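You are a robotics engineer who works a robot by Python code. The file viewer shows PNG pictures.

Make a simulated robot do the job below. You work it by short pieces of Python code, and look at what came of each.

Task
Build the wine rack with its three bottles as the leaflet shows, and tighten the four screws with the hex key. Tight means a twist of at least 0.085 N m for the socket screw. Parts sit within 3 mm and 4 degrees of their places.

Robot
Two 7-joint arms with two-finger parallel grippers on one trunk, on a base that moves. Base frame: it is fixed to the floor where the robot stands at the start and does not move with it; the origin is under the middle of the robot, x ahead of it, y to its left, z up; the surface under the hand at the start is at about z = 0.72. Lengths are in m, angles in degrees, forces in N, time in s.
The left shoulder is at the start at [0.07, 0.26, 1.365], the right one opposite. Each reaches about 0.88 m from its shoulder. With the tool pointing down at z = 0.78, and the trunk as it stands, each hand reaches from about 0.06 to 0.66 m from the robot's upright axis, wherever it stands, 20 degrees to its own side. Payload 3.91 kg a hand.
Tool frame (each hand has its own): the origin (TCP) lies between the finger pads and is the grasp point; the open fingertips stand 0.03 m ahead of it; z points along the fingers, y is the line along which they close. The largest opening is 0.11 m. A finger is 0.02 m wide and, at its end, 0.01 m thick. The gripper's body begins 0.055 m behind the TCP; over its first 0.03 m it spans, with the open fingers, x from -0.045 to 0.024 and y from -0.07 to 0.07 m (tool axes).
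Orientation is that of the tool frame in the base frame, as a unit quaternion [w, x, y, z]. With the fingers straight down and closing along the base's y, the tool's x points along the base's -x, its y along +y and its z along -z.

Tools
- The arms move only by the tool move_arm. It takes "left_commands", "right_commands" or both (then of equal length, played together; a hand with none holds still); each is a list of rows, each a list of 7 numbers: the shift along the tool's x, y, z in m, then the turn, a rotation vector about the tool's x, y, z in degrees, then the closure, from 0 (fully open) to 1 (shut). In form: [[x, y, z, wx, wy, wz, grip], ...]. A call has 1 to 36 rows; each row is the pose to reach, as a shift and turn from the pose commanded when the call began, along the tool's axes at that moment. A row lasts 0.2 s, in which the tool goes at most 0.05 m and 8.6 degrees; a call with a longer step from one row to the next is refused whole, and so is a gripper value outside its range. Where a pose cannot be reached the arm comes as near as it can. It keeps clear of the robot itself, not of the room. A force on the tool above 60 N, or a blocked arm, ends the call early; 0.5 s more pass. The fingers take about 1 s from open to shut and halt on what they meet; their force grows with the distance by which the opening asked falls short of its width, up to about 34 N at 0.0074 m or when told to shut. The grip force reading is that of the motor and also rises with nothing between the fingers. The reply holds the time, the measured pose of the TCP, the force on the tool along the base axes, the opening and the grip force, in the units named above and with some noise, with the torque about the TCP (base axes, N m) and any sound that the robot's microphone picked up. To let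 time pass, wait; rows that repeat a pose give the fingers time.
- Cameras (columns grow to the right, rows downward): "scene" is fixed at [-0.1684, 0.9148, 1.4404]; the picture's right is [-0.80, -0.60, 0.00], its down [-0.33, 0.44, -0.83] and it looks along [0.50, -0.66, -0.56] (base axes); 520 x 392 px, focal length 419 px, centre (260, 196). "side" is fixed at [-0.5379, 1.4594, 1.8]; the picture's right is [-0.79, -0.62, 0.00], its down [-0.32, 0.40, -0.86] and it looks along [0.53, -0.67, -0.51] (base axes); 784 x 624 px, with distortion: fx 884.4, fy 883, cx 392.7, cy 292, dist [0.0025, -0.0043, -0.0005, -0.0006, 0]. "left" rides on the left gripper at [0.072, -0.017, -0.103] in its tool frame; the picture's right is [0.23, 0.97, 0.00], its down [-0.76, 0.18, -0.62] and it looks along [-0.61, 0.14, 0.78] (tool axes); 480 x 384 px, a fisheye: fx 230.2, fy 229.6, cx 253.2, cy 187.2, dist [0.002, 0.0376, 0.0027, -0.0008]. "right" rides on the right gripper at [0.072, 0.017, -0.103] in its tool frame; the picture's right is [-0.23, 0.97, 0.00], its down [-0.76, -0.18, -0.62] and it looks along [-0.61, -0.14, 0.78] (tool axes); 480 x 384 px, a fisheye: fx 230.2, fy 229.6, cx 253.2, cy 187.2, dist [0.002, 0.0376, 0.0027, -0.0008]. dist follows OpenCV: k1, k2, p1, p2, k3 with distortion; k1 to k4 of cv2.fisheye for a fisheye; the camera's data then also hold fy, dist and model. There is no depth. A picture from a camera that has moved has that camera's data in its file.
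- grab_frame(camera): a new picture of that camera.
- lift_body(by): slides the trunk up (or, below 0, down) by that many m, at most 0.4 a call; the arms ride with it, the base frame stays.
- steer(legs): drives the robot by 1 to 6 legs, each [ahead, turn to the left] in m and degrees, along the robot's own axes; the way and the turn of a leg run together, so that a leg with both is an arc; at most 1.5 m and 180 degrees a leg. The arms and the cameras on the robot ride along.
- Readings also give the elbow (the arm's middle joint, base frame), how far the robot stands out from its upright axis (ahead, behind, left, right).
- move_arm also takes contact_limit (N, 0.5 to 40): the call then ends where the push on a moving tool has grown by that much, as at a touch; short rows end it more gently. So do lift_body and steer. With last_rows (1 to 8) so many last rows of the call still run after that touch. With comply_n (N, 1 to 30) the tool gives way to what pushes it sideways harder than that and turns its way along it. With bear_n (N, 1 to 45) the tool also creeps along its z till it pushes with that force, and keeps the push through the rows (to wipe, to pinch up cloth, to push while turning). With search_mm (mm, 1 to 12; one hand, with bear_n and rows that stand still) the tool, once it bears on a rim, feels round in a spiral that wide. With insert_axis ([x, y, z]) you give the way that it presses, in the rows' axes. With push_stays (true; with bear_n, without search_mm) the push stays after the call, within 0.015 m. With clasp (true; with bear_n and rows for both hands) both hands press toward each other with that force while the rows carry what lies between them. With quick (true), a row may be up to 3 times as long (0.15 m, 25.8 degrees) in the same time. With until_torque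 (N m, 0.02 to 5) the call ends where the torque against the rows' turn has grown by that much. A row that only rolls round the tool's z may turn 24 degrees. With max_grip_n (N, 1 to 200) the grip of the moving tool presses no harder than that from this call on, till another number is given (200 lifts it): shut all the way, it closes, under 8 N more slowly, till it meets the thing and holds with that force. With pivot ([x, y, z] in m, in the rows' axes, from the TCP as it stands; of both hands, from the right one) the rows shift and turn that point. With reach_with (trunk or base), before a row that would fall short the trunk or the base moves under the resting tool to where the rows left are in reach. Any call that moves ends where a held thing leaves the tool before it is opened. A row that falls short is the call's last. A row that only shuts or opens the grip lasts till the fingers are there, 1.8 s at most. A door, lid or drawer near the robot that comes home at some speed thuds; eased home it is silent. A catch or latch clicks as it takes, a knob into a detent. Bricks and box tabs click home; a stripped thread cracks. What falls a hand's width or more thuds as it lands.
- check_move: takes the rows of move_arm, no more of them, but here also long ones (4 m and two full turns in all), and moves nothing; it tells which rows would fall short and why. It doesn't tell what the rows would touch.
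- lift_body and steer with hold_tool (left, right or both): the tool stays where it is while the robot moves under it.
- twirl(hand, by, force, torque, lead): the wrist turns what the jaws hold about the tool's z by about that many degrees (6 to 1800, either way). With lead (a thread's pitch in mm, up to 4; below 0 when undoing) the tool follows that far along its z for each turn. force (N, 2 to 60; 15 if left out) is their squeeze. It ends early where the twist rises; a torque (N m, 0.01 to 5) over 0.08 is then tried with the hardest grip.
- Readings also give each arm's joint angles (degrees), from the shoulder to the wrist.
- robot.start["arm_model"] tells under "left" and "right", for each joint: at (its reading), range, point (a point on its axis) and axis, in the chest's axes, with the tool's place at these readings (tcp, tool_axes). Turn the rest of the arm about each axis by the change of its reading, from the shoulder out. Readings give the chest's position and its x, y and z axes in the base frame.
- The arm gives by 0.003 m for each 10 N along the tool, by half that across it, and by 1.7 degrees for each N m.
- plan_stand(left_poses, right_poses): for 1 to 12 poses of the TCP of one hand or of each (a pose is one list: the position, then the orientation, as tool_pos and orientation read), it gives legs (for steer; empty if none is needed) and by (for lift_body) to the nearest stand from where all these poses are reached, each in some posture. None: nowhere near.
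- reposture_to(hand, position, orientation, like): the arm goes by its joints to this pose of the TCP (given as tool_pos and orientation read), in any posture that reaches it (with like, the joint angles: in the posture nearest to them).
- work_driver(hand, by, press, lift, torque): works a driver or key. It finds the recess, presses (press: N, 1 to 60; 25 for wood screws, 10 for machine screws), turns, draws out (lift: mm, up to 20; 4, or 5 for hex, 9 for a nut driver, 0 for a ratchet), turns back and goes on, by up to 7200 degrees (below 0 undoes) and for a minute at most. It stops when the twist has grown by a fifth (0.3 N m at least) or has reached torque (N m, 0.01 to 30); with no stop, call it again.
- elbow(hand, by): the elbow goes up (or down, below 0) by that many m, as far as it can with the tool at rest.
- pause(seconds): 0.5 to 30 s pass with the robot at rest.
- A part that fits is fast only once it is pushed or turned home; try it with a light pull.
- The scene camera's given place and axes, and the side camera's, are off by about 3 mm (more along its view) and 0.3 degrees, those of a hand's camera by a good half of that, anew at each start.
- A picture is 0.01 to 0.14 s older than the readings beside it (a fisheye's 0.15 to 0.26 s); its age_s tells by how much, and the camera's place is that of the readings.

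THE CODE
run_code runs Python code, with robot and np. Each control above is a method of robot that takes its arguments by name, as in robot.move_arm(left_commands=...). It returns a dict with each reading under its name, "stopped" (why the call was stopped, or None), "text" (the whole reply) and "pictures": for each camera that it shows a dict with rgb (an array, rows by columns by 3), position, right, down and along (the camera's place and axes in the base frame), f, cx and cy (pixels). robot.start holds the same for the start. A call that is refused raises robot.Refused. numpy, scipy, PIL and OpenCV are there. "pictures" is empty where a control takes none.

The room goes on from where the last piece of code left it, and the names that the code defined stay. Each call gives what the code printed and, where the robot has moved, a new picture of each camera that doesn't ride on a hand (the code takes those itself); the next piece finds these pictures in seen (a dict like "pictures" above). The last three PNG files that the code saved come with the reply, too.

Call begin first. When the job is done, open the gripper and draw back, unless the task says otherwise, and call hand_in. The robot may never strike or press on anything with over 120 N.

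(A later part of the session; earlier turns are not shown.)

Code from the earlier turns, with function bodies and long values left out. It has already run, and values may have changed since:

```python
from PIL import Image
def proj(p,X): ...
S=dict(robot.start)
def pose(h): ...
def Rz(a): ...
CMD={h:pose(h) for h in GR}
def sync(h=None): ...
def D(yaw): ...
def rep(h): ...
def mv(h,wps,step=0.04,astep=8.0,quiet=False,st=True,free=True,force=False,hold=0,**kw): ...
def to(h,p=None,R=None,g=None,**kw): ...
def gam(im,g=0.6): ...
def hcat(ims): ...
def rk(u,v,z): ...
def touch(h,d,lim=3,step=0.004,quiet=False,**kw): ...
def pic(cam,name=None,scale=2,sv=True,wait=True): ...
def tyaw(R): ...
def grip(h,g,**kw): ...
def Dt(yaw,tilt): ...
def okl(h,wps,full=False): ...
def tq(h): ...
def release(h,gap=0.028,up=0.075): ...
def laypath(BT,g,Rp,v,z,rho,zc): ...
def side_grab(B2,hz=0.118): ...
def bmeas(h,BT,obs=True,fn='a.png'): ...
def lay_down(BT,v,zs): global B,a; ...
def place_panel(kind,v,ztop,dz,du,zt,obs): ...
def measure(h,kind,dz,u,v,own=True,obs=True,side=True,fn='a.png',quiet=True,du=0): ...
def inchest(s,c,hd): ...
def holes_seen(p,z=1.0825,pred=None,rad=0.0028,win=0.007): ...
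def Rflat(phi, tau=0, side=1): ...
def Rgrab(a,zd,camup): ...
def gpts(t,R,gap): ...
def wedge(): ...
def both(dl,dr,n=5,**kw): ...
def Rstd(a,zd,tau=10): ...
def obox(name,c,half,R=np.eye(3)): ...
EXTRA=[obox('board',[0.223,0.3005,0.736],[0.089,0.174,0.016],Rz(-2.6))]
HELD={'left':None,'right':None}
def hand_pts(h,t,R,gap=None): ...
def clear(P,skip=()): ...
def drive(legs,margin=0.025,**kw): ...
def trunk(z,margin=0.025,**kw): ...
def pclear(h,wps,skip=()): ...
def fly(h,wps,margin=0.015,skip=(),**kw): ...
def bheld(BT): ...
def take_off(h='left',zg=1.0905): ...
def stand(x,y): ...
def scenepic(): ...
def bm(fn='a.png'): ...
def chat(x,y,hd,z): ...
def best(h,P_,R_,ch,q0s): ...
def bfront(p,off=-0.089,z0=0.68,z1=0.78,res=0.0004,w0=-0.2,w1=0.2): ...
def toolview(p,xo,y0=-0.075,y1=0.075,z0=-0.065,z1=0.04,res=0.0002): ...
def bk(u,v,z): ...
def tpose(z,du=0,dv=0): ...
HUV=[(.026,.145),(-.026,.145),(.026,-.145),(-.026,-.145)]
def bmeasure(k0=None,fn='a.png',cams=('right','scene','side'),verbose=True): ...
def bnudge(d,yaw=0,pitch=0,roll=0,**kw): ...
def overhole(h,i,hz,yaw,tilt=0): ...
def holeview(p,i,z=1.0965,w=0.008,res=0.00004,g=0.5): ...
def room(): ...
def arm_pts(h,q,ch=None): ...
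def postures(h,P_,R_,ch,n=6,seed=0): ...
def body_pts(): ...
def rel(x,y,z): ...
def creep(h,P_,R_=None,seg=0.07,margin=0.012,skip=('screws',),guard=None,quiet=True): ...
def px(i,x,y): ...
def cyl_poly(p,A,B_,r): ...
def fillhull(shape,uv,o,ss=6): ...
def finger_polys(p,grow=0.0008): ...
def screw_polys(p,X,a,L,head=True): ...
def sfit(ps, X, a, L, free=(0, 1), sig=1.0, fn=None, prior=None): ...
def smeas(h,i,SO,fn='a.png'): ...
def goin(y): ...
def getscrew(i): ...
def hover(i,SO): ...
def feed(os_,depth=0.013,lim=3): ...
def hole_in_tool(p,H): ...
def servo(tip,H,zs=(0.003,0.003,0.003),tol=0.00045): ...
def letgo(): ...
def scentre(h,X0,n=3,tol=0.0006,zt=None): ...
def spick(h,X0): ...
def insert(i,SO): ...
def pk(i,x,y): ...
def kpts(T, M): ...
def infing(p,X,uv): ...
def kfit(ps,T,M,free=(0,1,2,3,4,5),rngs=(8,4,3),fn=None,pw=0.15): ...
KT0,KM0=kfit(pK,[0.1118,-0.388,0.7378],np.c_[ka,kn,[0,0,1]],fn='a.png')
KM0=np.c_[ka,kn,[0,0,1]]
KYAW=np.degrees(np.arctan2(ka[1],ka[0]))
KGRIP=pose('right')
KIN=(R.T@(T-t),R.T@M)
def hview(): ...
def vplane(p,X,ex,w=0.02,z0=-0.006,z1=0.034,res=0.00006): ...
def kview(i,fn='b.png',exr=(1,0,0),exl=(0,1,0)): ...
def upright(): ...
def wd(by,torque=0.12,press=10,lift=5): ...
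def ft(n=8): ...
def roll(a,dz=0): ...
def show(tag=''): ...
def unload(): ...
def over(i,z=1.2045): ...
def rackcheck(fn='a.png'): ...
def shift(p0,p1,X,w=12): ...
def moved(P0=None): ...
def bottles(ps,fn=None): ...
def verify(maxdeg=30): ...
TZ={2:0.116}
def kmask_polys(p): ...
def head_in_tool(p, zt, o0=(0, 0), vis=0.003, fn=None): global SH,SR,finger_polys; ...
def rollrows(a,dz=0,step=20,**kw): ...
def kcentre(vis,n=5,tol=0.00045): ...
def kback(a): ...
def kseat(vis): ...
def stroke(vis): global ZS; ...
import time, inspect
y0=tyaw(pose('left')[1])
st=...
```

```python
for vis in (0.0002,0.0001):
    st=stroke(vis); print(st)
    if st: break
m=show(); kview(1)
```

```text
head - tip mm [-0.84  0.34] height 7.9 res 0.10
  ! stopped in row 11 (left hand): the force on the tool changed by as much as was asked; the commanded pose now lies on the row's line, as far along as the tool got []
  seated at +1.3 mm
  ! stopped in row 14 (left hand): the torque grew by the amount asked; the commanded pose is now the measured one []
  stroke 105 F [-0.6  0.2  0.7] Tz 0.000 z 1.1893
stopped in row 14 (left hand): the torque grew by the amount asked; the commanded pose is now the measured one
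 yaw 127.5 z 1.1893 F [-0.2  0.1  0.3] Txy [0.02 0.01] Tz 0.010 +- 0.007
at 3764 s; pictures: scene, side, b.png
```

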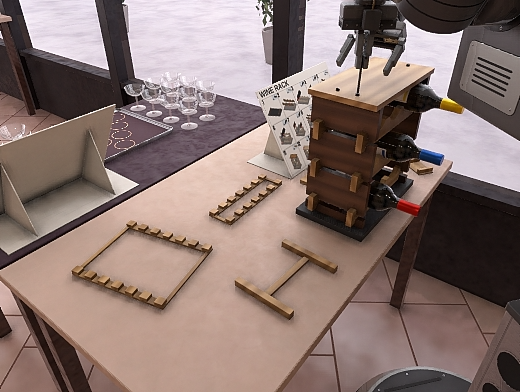

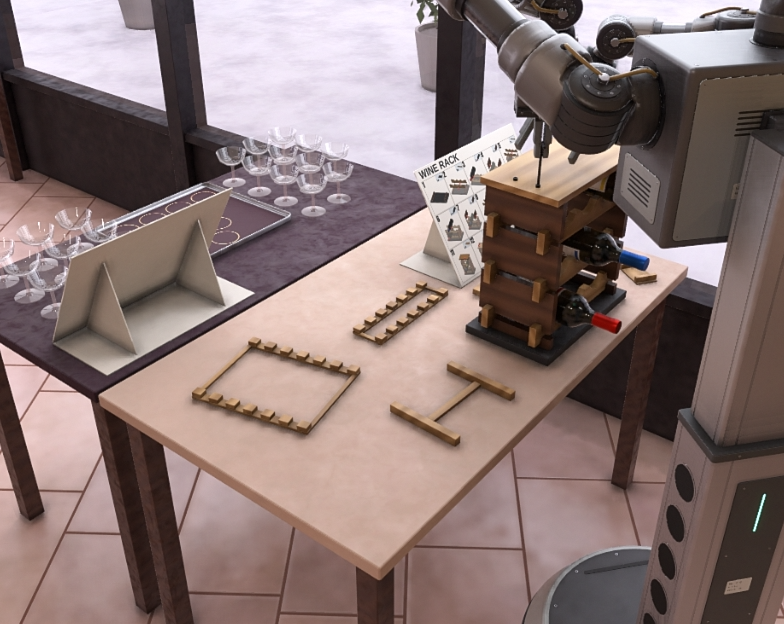

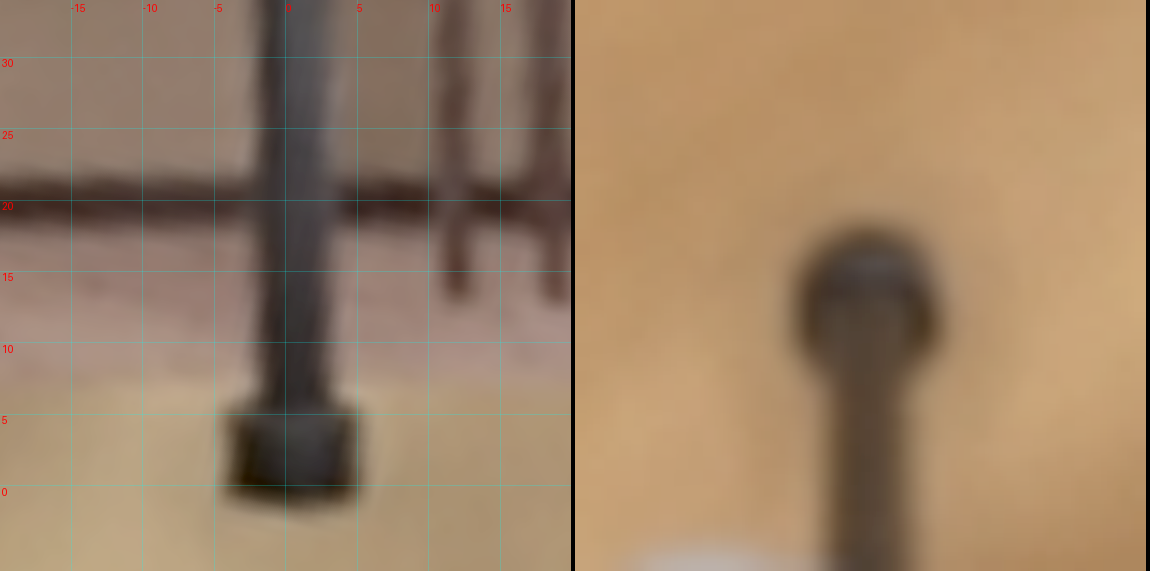

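```python
roll(0,0.001)
for i in range(22):
    roll(2.0); m,e=ft(8); print('yaw %.1f'%tyaw(pose('left')[1]),m.round(3),round(e,3))
    if m[5]>0.12:
        m,e=ft(14); print('  long',m.round(3),round(e,3))
        if m[5]>0.118: break
rep('left')
```

```text
yaw 125.3 [-0.088  0.875  2.725  0.045  0.009  0.036] 0.006
yaw 123.9 [-0.025  2.275  3.312  0.145  0.016  0.069] 0.008
yaw 121.6 [-0.65  -0.825  0.688 -0.038  0.068  0.059] 0.007
yaw 119.5 [-0.4   -0.225  0.562  0.006  0.014  0.068] 0.005
yaw 117.7 [ 0.062  0.125  3.1    0.005 -0.003  0.062] 0.007
yaw 115.6 [ 0.45   0.938  0.788  0.055 -0.04   0.086] 0.008
yaw 113.6 [-0.025  0.475  0.575  0.006  0.028  0.074] 0.008
yaw 111.6 [ 0.25  -0.025  3.4   -0.024 -0.01   0.092] 0.007
yaw 109.8 [-0.112  0.488  2.813  0.005  0.014  0.095] 0.006
yaw 107.7 [-0.812 -0.688  3.025 -0.028  0.044  0.108] 0.006
yaw 105.8 [-0.2    0.037  2.775  0.011  0.008  0.101] 0.006
yaw 103.6 [-0.175  0.325  3.212 -0.005 -0.     0.098] 0.006
yaw 101.6 [-0.288 -0.063  0.812  0.009  0.005  0.098] 0.011
yaw 99.5 [-0.25   0.612  3.425  0.032  0.016  0.132] 0.008
  long [-0.521  0.521  2.95   0.025  0.001  0.097] 0.005
yaw 97.5 [-0.2    0.662  3.275  0.01  -0.004  0.131] 0.004
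  long [-0.4    0.507  3.143  0.021  0.008  0.099] 0.008
yaw 95.8 [-0.25   0.25   2.85   0.008  0.002  0.124] 0.008
  long [-0.164  0.15   3.007  0.012 -0.001  0.11 ] 0.006
yaw 93.6 [-0.112  0.462  0.55   0.01   0.02   0.134] 0.007
  long [-0.307  0.014  0.386  0.012  0.015  0.108] 0.006
yaw 91.6 [-0.438  0.438  3.112  0.01   0.019  0.124] 0.007
  long [-0.314  0.207  2.971  0.016  0.017  0.126] 0.004
l [0.2189 0.0412 1.1894] rpy [ 0.    0.   91.62] F [-0.1, -0.7, 3.2] T [0.0, 0.0, 0.11] gap 0.0046 gf 33.9 q [119, 28, -113, 129, -67, 14, -40]
at 3889 s; pictures: scene, side
```

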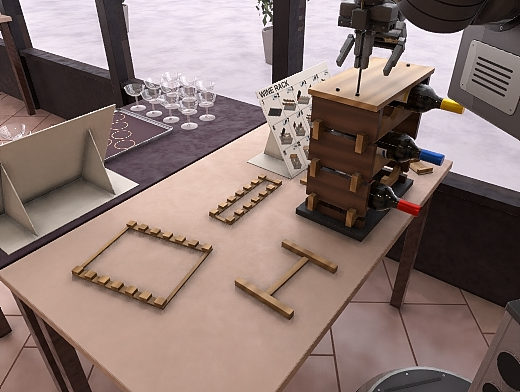

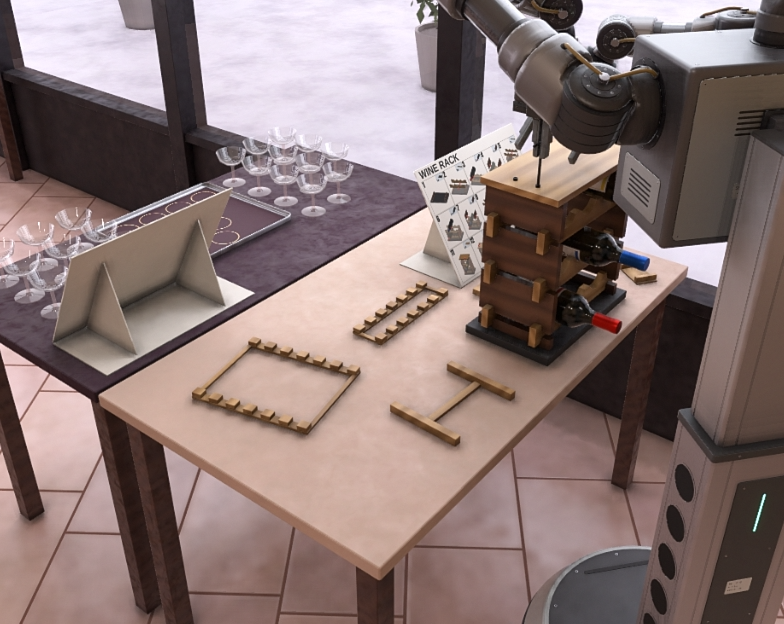

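```python
TZ[1]=0.125
print(unload())
t,R=CMD['left']; to('left',[t[0],t[1],1.235],R,step=0.01); rep('left')
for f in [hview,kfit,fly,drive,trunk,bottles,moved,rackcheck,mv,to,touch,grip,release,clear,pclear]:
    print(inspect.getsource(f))
print(KIN,KT0,KM0,KYAW,KGRIP,HELD,EXTRA)
```

```text
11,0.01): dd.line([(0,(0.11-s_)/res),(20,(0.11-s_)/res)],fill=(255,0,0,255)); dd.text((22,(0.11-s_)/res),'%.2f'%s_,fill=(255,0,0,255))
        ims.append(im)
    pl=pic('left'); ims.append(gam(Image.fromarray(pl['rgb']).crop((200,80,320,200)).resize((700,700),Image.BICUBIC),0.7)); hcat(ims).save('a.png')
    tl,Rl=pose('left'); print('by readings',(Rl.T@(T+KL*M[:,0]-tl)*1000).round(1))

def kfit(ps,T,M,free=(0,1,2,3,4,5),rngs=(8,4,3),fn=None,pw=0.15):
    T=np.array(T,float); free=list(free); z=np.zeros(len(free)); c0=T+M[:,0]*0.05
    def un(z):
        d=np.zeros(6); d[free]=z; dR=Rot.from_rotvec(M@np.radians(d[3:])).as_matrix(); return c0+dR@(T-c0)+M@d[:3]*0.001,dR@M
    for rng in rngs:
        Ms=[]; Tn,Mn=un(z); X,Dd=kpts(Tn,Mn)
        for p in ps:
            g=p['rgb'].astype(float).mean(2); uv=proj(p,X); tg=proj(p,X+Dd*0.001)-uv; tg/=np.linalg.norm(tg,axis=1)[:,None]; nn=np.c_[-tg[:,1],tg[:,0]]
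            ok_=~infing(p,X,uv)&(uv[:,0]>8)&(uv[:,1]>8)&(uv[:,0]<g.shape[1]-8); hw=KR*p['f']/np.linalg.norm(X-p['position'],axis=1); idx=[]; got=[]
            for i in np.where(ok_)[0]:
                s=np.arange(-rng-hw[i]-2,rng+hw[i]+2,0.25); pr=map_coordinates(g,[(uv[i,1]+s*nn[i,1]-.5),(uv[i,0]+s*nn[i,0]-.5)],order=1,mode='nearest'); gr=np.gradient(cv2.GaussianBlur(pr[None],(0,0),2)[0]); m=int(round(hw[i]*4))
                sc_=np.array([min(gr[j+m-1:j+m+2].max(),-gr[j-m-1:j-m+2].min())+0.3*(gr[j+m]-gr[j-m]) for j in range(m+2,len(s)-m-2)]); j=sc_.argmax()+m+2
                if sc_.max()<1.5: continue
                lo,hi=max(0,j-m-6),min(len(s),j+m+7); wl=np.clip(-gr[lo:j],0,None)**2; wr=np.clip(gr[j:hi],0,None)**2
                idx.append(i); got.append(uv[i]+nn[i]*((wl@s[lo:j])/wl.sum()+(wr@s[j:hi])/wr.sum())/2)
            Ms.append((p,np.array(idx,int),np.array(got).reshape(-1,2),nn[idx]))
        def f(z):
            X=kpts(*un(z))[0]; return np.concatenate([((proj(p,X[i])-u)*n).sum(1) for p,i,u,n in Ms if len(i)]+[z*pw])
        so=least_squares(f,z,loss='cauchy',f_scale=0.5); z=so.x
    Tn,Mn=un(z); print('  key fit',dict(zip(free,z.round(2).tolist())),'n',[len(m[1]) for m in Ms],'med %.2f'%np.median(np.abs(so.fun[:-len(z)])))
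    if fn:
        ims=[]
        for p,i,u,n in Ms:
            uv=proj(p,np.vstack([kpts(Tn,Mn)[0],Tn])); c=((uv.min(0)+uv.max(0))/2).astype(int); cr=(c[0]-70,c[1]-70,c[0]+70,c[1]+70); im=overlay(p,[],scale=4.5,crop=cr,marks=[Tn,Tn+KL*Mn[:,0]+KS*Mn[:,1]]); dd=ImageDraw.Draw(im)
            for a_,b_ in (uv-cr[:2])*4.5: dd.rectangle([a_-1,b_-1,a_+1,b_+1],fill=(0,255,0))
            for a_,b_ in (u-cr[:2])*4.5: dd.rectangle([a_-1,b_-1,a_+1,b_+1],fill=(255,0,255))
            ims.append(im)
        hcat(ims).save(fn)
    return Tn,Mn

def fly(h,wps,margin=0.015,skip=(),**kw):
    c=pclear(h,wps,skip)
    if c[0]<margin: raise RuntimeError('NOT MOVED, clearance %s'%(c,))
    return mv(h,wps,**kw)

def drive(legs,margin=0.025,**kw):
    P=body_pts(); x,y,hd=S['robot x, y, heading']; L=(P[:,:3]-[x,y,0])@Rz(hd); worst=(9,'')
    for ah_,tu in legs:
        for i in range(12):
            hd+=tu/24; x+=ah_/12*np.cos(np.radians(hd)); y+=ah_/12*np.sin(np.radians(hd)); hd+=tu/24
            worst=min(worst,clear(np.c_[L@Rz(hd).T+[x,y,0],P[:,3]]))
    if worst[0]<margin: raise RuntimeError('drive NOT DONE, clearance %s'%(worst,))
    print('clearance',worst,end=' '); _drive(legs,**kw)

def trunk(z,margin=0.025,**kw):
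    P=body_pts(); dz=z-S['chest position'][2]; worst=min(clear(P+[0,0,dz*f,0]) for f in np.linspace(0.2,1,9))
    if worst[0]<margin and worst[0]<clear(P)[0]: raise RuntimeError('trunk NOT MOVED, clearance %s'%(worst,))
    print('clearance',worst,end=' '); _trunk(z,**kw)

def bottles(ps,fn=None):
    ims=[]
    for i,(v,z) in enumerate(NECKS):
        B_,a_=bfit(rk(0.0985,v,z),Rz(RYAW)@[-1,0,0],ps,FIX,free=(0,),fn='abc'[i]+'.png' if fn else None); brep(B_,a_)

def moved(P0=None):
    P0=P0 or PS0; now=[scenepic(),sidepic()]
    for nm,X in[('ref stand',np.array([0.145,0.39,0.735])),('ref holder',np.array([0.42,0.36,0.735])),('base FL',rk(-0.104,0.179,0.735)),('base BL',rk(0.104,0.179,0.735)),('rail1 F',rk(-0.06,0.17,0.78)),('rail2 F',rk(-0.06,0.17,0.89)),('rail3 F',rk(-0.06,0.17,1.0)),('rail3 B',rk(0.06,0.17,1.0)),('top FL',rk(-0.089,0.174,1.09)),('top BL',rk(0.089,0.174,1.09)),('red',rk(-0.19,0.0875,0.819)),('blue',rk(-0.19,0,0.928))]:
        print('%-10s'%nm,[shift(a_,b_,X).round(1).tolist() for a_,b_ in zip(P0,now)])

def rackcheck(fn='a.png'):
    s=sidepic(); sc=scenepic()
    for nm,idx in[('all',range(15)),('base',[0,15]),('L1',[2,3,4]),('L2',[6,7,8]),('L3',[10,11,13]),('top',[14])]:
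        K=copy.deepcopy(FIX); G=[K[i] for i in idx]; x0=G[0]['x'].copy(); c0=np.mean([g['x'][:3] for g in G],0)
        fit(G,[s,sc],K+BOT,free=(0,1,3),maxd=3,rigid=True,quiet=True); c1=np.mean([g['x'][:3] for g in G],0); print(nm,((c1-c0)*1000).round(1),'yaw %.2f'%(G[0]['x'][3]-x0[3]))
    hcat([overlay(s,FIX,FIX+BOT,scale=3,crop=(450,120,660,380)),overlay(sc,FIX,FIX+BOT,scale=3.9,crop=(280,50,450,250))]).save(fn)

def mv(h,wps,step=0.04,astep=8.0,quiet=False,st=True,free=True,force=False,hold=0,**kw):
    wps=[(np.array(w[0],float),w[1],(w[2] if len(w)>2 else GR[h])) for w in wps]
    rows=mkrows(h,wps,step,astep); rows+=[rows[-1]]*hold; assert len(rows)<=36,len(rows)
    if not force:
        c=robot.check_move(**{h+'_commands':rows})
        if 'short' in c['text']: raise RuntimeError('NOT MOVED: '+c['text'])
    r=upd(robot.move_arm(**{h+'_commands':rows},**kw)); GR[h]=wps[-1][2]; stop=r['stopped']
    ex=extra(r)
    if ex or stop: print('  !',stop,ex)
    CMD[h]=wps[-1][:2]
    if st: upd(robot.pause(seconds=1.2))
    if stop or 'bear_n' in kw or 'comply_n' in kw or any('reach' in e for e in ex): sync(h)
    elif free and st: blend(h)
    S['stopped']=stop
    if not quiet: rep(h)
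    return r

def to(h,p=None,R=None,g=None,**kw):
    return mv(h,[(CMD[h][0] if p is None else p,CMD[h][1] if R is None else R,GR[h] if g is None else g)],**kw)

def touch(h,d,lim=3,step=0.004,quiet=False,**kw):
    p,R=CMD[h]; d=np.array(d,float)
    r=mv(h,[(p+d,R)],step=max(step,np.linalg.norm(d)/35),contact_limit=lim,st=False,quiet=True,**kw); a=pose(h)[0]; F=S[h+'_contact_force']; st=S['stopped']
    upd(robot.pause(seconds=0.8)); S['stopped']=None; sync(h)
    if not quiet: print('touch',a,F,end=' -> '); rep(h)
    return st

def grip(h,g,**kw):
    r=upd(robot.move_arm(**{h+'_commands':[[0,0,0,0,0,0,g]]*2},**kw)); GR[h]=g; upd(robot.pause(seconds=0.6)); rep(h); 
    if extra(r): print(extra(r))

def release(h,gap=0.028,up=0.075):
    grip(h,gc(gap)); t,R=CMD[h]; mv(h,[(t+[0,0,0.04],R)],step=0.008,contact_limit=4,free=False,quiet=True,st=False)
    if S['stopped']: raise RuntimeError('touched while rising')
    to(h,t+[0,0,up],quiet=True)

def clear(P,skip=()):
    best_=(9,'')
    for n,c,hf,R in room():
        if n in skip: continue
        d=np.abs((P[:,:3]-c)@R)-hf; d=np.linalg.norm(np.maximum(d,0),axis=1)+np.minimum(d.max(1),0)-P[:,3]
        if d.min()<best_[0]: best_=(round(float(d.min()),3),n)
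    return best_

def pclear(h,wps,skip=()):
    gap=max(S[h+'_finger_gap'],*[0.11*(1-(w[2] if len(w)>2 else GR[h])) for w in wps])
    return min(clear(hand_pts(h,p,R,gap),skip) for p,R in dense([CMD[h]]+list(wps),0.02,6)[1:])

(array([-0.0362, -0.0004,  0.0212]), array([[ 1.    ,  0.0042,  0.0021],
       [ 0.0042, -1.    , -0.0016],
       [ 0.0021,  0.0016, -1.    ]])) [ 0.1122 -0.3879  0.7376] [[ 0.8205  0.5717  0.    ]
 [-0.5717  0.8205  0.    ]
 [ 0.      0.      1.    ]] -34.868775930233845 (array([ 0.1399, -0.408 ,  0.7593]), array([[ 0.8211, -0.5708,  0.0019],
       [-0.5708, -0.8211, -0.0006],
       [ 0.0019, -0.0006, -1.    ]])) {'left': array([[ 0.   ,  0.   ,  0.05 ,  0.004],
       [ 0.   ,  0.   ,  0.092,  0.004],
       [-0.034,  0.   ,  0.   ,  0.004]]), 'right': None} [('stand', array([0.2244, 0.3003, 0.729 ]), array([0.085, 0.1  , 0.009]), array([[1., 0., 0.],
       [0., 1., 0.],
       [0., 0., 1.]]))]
at 3896 s; pictures: scene, side
```

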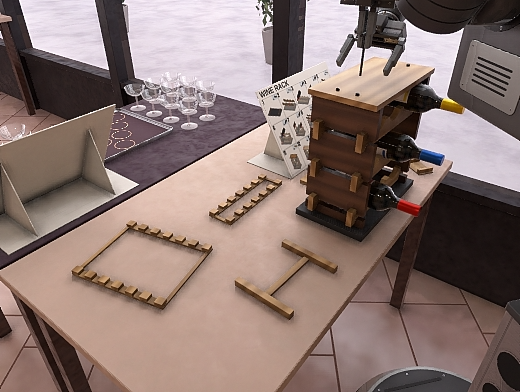

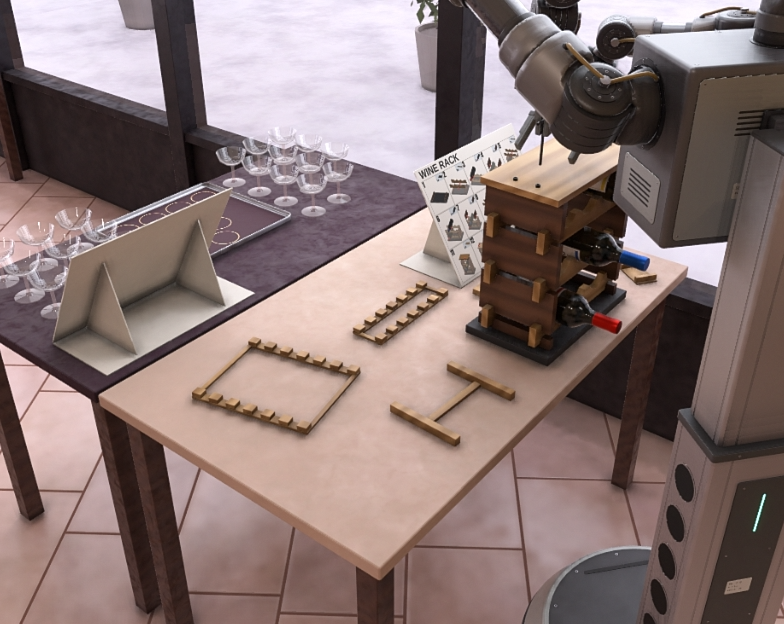

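```python
rep('left'); rep('right'); print(S['robot x, y, heading'],S['chest position'])
moved(); rackcheck()
```

```text
l [0.2181 0.041  1.2337] rpy [ 0.    0.   97.54] F [0.3, 0.3, -0.4] T [-0.01, 0.0, 0.02] gap 0.0045 gf 34.3 q [125, 29, -111, 128, -68, 21, -34] 
r [ 0.2435 -0.0406  1.1574] rpy [ -0.06 -54.25  89.94] F [-0.5, 0.0, 0.0] T [0.02, 0.01, 0.0] gap 0.1101 gf 0.0 q [87, -4, -93, 60, -57, 47, 36] 
[-0.2243, 0.1615, -40.4] [-0.2233, 0.166, 1.3762]
ref stand  [[-0.2, -0.0], [0.0, 0.1]]
ref holder [[-0.2, 0.2], [0.2, 0.1]]
base FL    [[-0.0, -0.1], [-0.1, 0.3]]
base BL    [[0.1, -0.0], [-0.1, 0.5]]
rail1 F    [[0.2, -0.4], [0.1, 0.0]]
rail2 F    [[0.4, -0.4], [0.2, 0.1]]
rail3 F    [[1.0, -1.4], [2.2, -3.1]]
rail3 B    [[-0.0, -1.0], [0.5, -2.2]]
top FL     [[0.5, -0.3], [1.0, -0.1]]
top BL     [[0.8, -1.8], [1.0, -2.0]]
red        [[-0.1, 0.8], [-5.3, -0.4]]
blue       [[-8.5, -0.0], [-8.3, -1.8]]
all [0.  0.3 0. ] yaw -0.37
base [-0.  -0.3  0. ] yaw 0.22
L1 [0.1 0.6 0. ] yaw 0.01
L2 [0.4 0.1 0. ] yaw -0.42
L3 [0.9 0.1 0. ] yaw -0.59
top [-0.1  1.3  0. ] yaw -0.60
at 3898 s; pictures: scene, side, a.png
```

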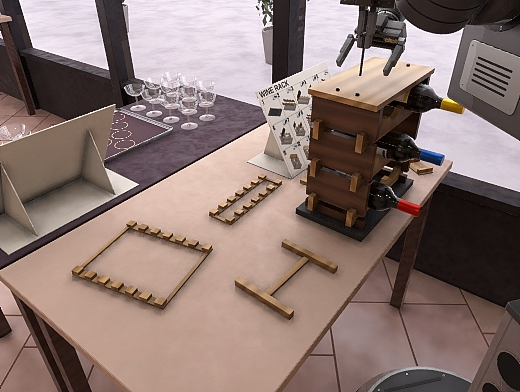

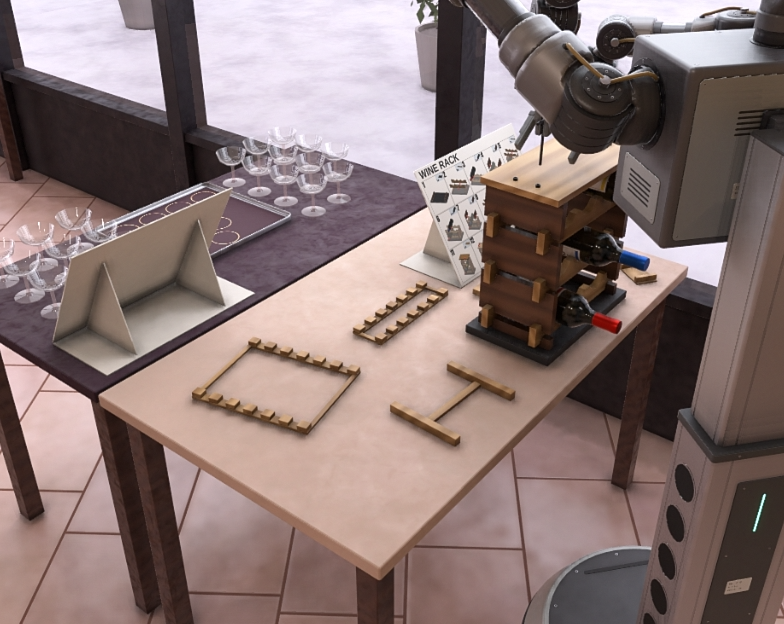

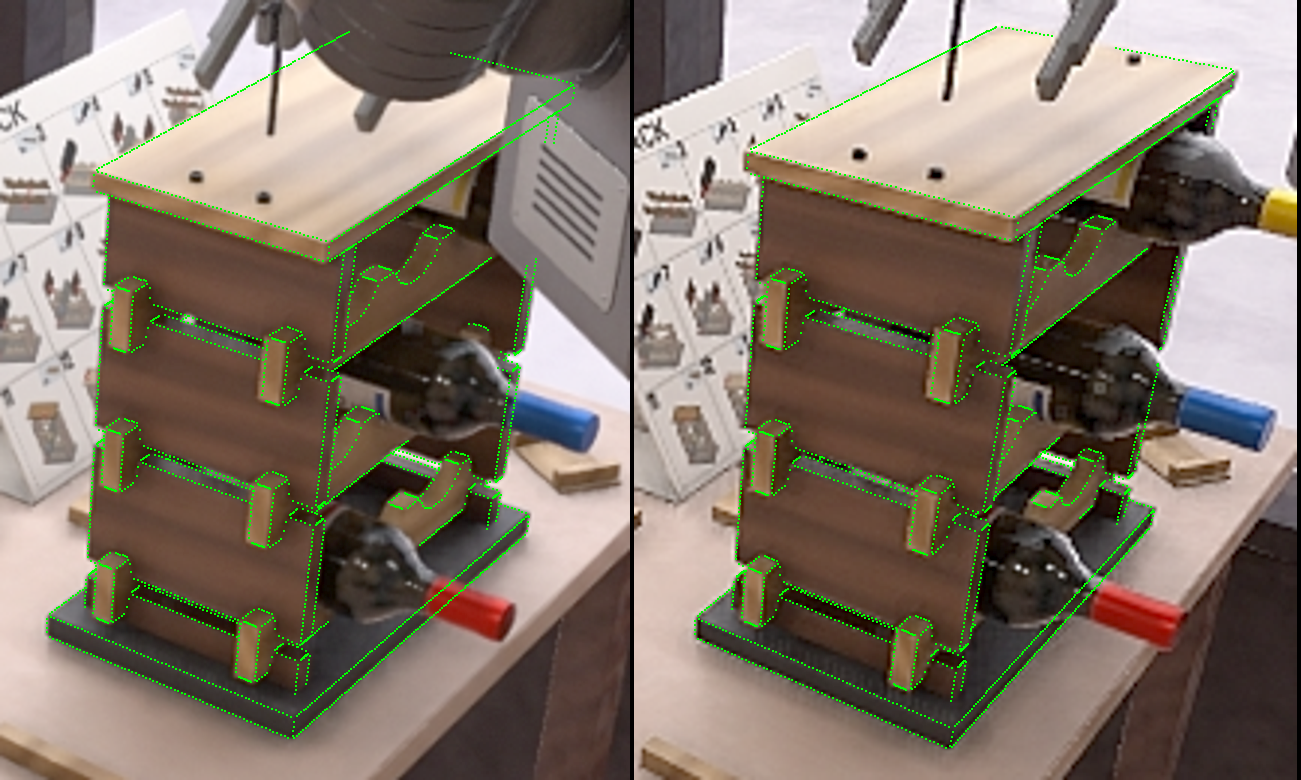

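```python
hd=S['robot x, y, heading'][2]
tr,Rr_=CMD['right']
W=[(tr+[0,-0.06,0.04],Rr_),(rel(0.42,-0.06,1.27),Dt(110,20)),(rel(0.40,-0.08,1.29),D(170)),(rel(0.38,-0.06,1.29),D(-90+hd))]
print(pclear('right',W)); print(okl('right',W,True))
tl,Rl=CMD['left']
WL=[(rel(0.40,0.22,1.27),D(180+hd)),(rel(0.38,0.20,1.25),Rflat(hd-90,45,1)),(rel(0.38,0.17,1.214),Rflat(hd-90,0,1))]
print(pclear('left',WL)); print(okl('left',WL,True))
```

```text
(0.029, 'rack')
23 rows: every row is in reach
(0.033, 'rack')
17 rows: every row is in reach
at 3898 s; pictures: scene, side
```

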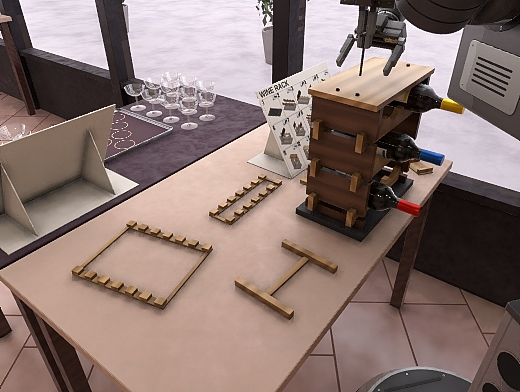

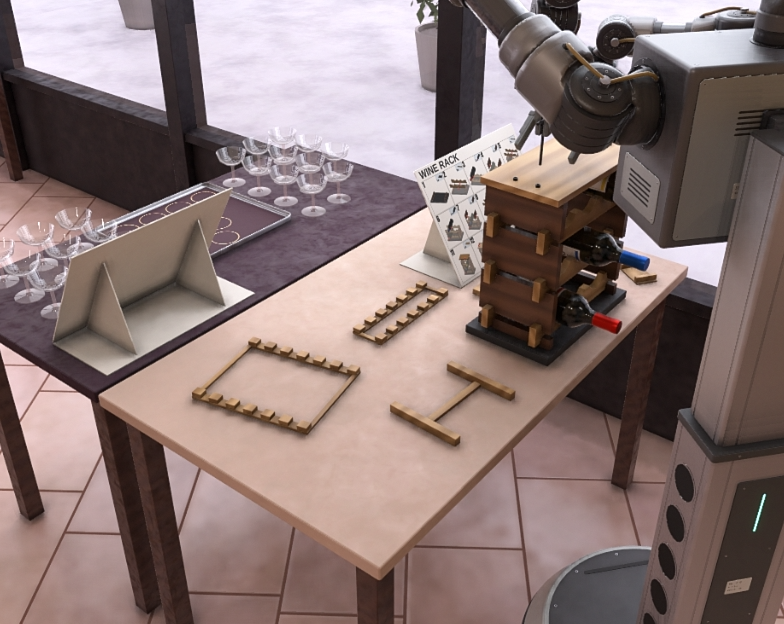

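```python
W=[(tr+[0,-0.06,0.04],Rr_),(rel(0.42,-0.06,1.27),Dt(110,20)),(rel(0.38,-0.16,1.29),D(170)),(rel(0.30,-0.30,1.29),D(200))]
print(pclear('right',W)); print(okl('right',W,True))
fly('right',W)
for i in(2,3):
    X=rk(*HUV[i],1.235); print(i,X,okl('left',[(X,D(150)),(X-[0,0,0.045],D(150))],True))
print(clear(body_pts()))
```

```text
(0.029, 'rack')
19 rows: right hand would fall short: row 18, 19 (row 18: joint 3, 4 at its end (1 is at the shoulder); short by 0.017 m and 3.0 degrees; the last pose is in reach with the trunk moved by -0.1 m; with reach_with the robot looks for a place from which the rows are in reach)
Traceback (most recent call last):
  File "code253", line 3, in <module>
    fly('right',W)
    ~~~^^^^^^^^^^^
  File "code114", line 55, in fly
    return mv(h,wps,**kw)
  File "code15", line 11, in mv
    if 'short' in c['text']: raise RuntimeError('NOT MOVED: '+c['text'])
                             ^^^^^^^^^^^^^^^^^^^^^^^^^^^^^^^^^^^^^^^^^^^
RuntimeError: NOT MOVED: right hand would fall short: row 19, 20, 21 (row 19: joint 4 at its end (1 is at the shoulder); short by 0.007 m and 1.0 degrees; the last pose is in reach with the trunk moved by -0.1 m; with reach_with the robot looks for a place from which the rows are in reach)
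at 3898 s; pictures: scene, side
```

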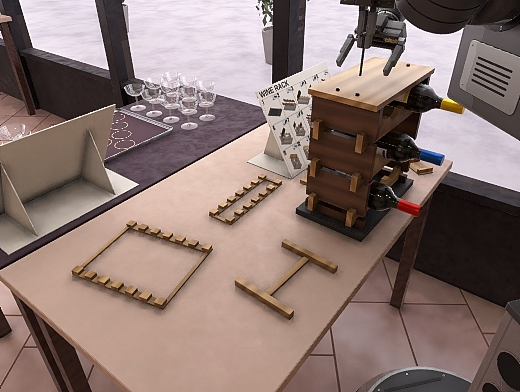

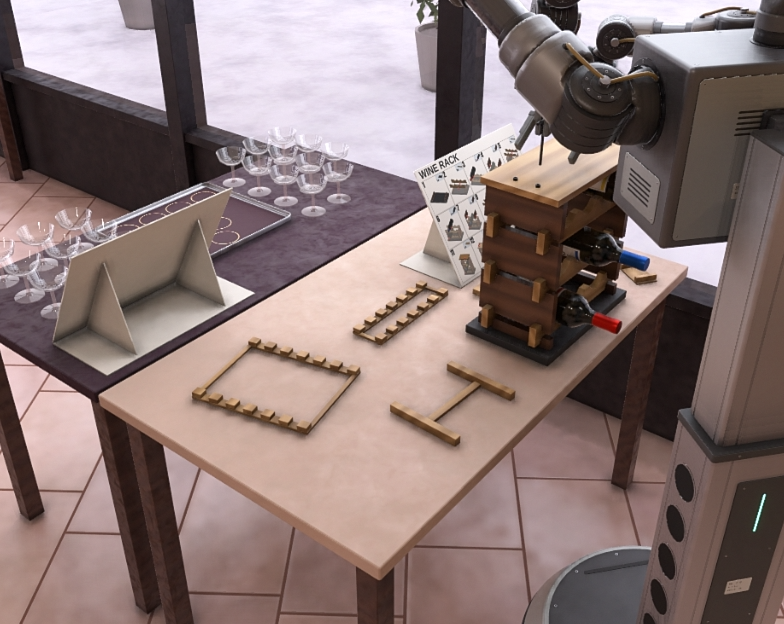

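```python
W=[(tr+[0,-0.06,0.04],Rr_),(rel(0.43,-0.06,1.27),Dt(110,20)),(rel(0.42,-0.16,1.28),D(170)),(rel(0.41,-0.30,1.28),D(200))]
print(pclear('right',W)); print(okl('right',W,True))
fly('right',W)
for i in(2,3):
    X=rk(*HUV[i],1.235); print(i,X,okl('left',[(X,D(150)),(X-[0,0,0.045],D(150))],True))
print(clear(body_pts()))
```

```text
(0.029, 'rack')
19 rows: every row is in reach
r [-0.108  -0.3313  1.2808] rpy [   0.      0.   -160.08] F [0.4, -0.5, 0.0] T [-0.02, 0.01, 0.03] gap 0.1101 gf 0.0 q [138, 44, -120, 129, -73, 29, -70] 
2 [ 0.265  -0.2493  1.235 ] 8 rows: every row is in reach
3 [ 0.213  -0.2485  1.235 ] 8 rows: every row is in reach
(0.028, 'rack')
at 3903 s; pictures: scene, side
```

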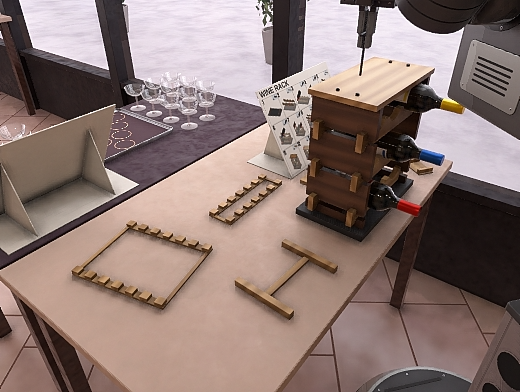

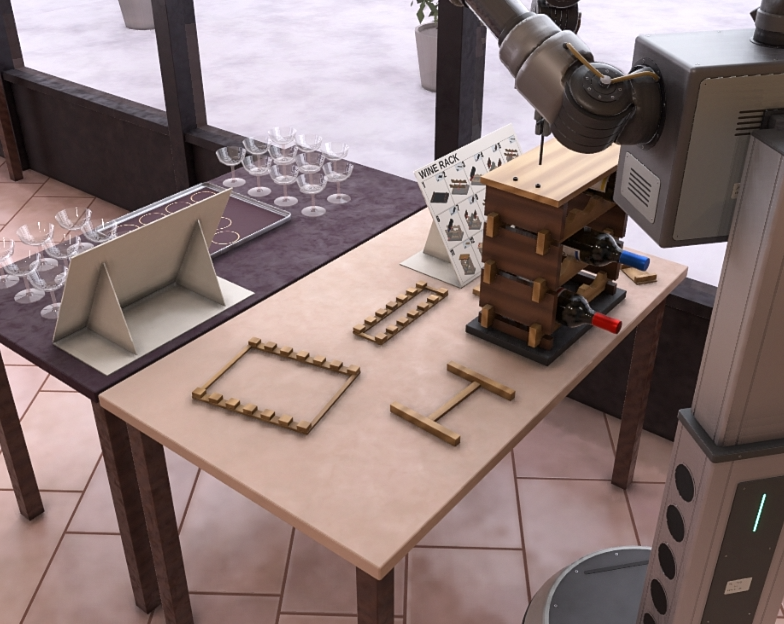

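```python
def lview(fn='b.png'):
    pl=pic('left'); t,R=pl['tool']; c=proj(pl,t+R[:,2]*0.093).astype(int)
    hcat([gam(Image.fromarray(pl['rgb']).resize((714,571),Image.BICUBIC),0.8),gam(Image.fromarray(pl['rgb']).crop((c[0]-20,c[1]-20,c[0]+20,c[1]+20)).resize((571,571),Image.BICUBIC),0.7)]).save(fn)
X=rk(*HUV[2],1.235)+[-0.0005,0,0]
fly('left',[(X,D(180))],step=0.03); print(clear(arm_pts('left')) if 'arm_pts' in globals() else '')
sync('left'); to('left',[X[0],X[1],1.201],D(180),step=0.008,contact_limit=4)
ZS=1.1885; d=kcentre(0.0001,n=1); lview()
```

```text
l [ 0.2645 -0.2513  1.2369] rpy [  0.     0.34 180.  ] F [-0.2, -0.7, -0.5] T [0.0, 0.01, 0.02] gap 0.0045 gf 33.2 q [113, -21, -139, 38, -68, 57, 10] 
Traceback (most recent call last):
  File "code255", line 5, in <module>
    fly('left',[(X,D(180))],step=0.03); print(clear(arm_pts('left')) if 'arm_pts' in globals() else '')
                                                    ~~~~~~~^^^^^^^^
TypeError: arm_pts() missing 1 required positional argument: 'q'
at 3907 s; pictures: scene, side
```

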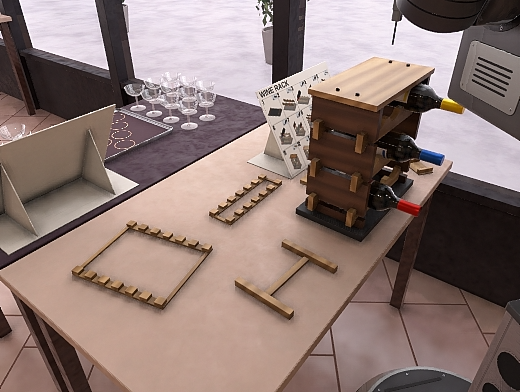

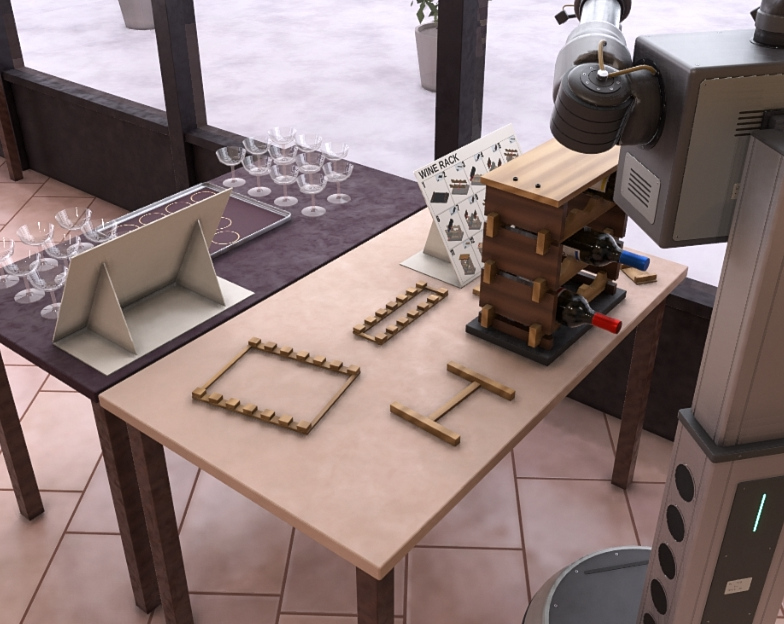

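```python
hd=S['robot x, y, heading'][2]; fw=Rz(hd)@[1,0,0]
t,R=CMD['left']; fly('left',[(t-fw*0.15+[0,0,0.015],R)])
drive([[0.15,0]]); sync(); rep('left'); rep('right'); print(S['robot x, y, heading'],S['chest position'],clear(body_pts()))
```

```text
l [ 0.1514 -0.155   1.2488] rpy [  -0.     -0.11 -179.77] F [-1.0, -0.2, -1.1] T [0.01, 0.01, 0.0] gap 0.0045 gf 33.9 q [122, -2, -110, 92, -68, 31, 45] 
clearance (0.043, 'rack') base [-0.1116, 0.0691, -40.1] chest [-0.1081, 0.0661, 1.375] None []
l [ 0.2665 -0.2523  1.2489] rpy [   0.11   -0.   -179.89] F [-0.6, -0.3, 0.1] T [0.05, -0.04, -0.02] gap 0.0045 gf 34.2 q [122, -2, -110, 93, -68, 31, 45] 
r [ 0.0086 -0.4284  1.2832] rpy [   0.      0.   -160.08] F [0.0, 0.1, 0.1] T [-0.01, 0.01, 0.02] gap 0.1101 gf 0.2 q [139, 44, -120, 129, -74, 29, -70] 
[-0.1116, 0.0691, -40.1] [-0.1081, 0.0661, 1.375] (0.043, 'rack')
at 3914 s; pictures: scene, side
```

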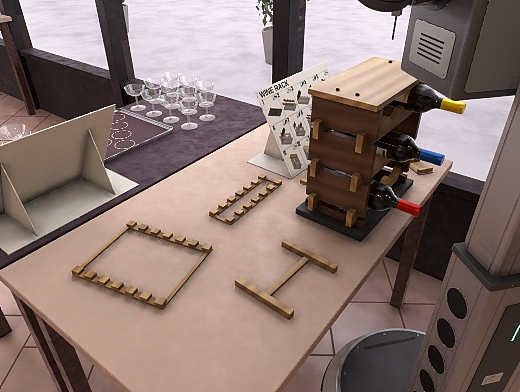

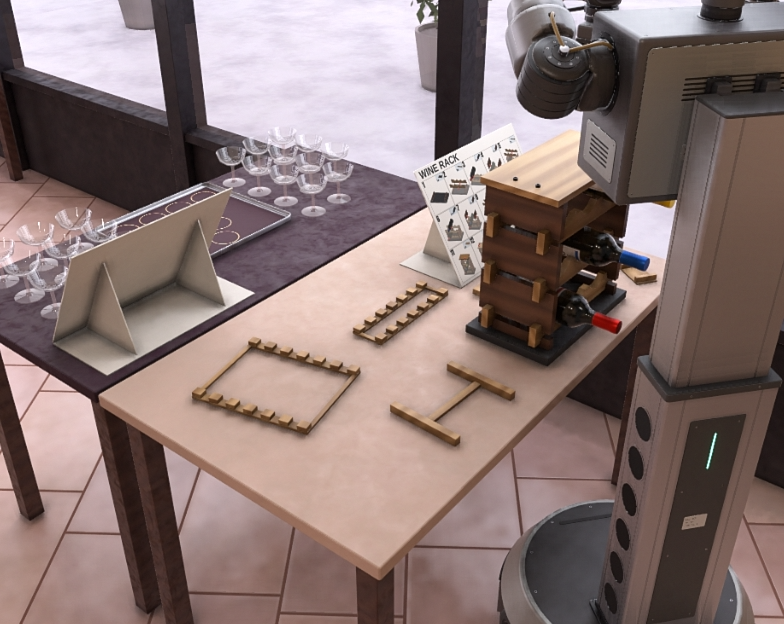

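```python
X=rk(*HUV[2],1.235)+[-0.0005,0,0]
to('left',[X[0],X[1],1.215],D(180),step=0.01); to('left',[X[0],X[1],1.200],D(180),step=0.004,contact_limit=4)
ZS=1.1885; d=kcentre(0.0001,n=1); lview()
```

```text
l [ 0.2664 -0.2494  1.2143] rpy [   0.      0.   -179.89] F [0.2, -0.3, -1.5] T [0.0, 0.02, -0.01] gap 0.0045 gf 34.2 q [118, -1, -111, 94, -66, 26, 47] 
l [ 0.2657 -0.2502  1.1997] rpy [   0.      0.   -179.89] F [-0.2, -0.4, -0.6] T [0.01, -0.04, -0.03] gap 0.0045 gf 33.6 q [116, -2, -111, 95, -66, 24, 47] 
   head - tip mm [-5.01  1.09] height 11.2 res 0.30
at 3921 s; pictures: scene, side, b.png
```

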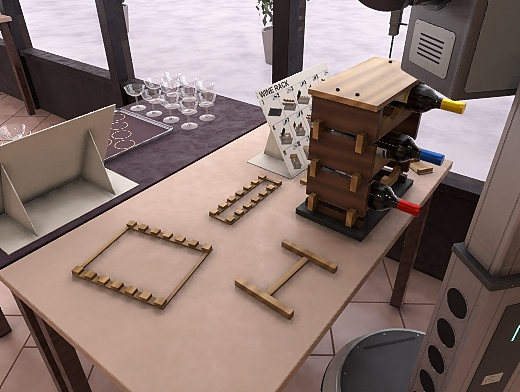

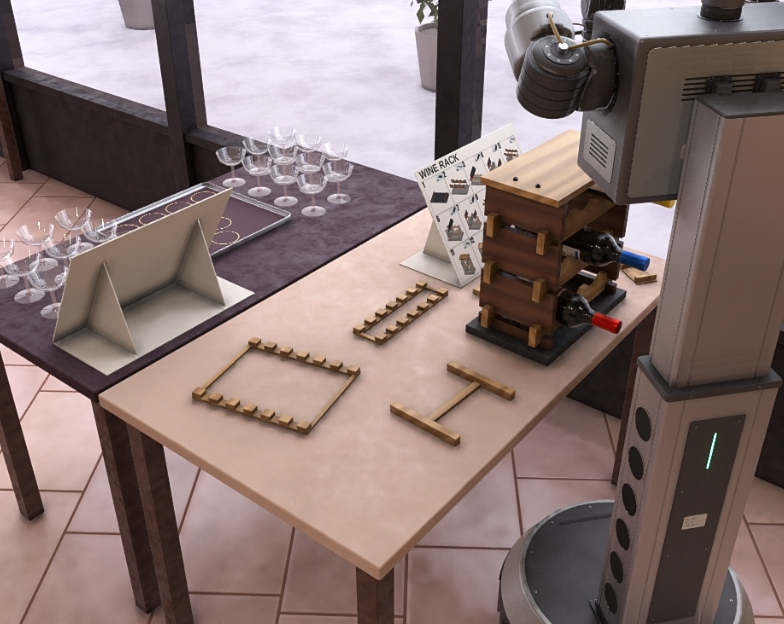

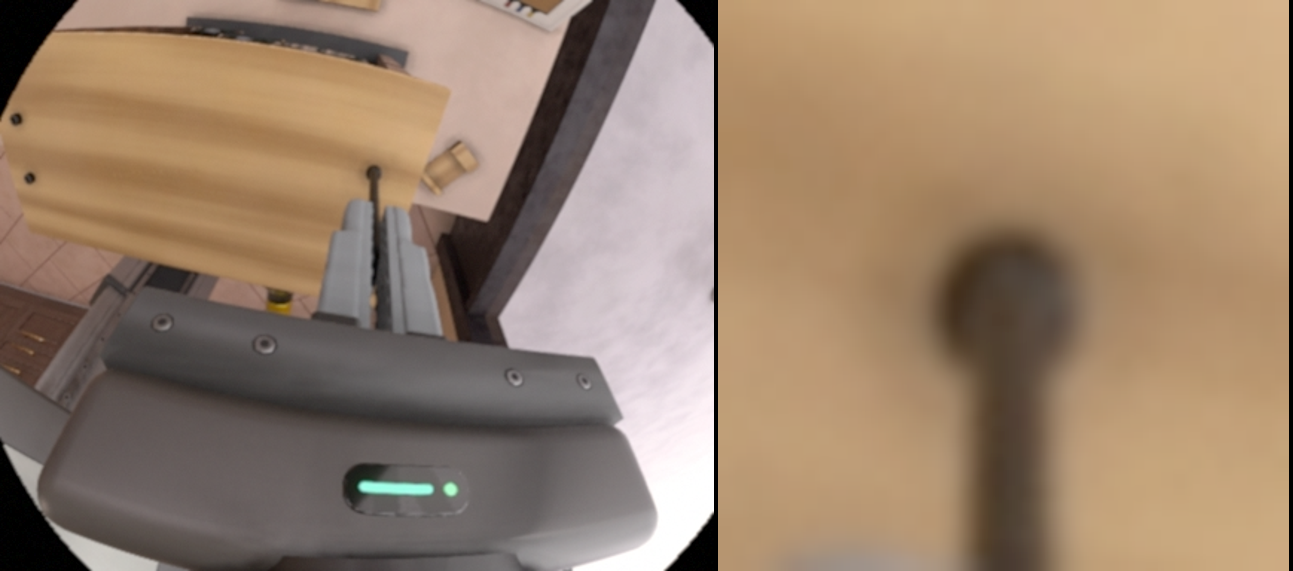

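```python
d=kcentre(0.0001,n=4,tol=0.0007); rep('left'); lview()
z0=pose('left')[0][2]; touch('left',[0,0,ZS-0.003-z0],lim=3,step=0.001,comply_n=1); print('at %+.1f'%((pose('left')[0][2]-ZS)*1000)); lview('c.png')
```

```text
head - tip mm [-5.04  1.1 ] height 11.2 res 0.30
   head - tip mm [-1.54  0.15] height 12.2 res 0.14
   head - tip mm [-0.12  0.04] height 11.3 res 0.08
l [ 0.2605 -0.2506  1.1998] rpy [   0.      0.   -179.89] F [-0.2, 0.1, -0.3] T [0.02, -0.01, -0.03] gap 0.0045 gf 33.4 q [116, -2, -111, 95, -66, 24, 48] 
  ! stopped in row 10 (left hand): the force on the tool changed by as much as was asked; the commanded pose now lies on the row's line, as far along as the tool got []
touch [ 0.2601 -0.2505  1.1941] [-0.3, 0.9, 0.5] -> l [ 0.2601 -0.2504  1.1941] rpy [   0.      0.   -179.89] F [0.4, -0.5, 0.4] T [-0.01, 0.01, -0.01] gap 0.0045 gf 34.3 q [116, -2, -111, 95, -66, 24, 48] 
at +5.6
at 3930 s; pictures: scene, side, b.png, c.png
```

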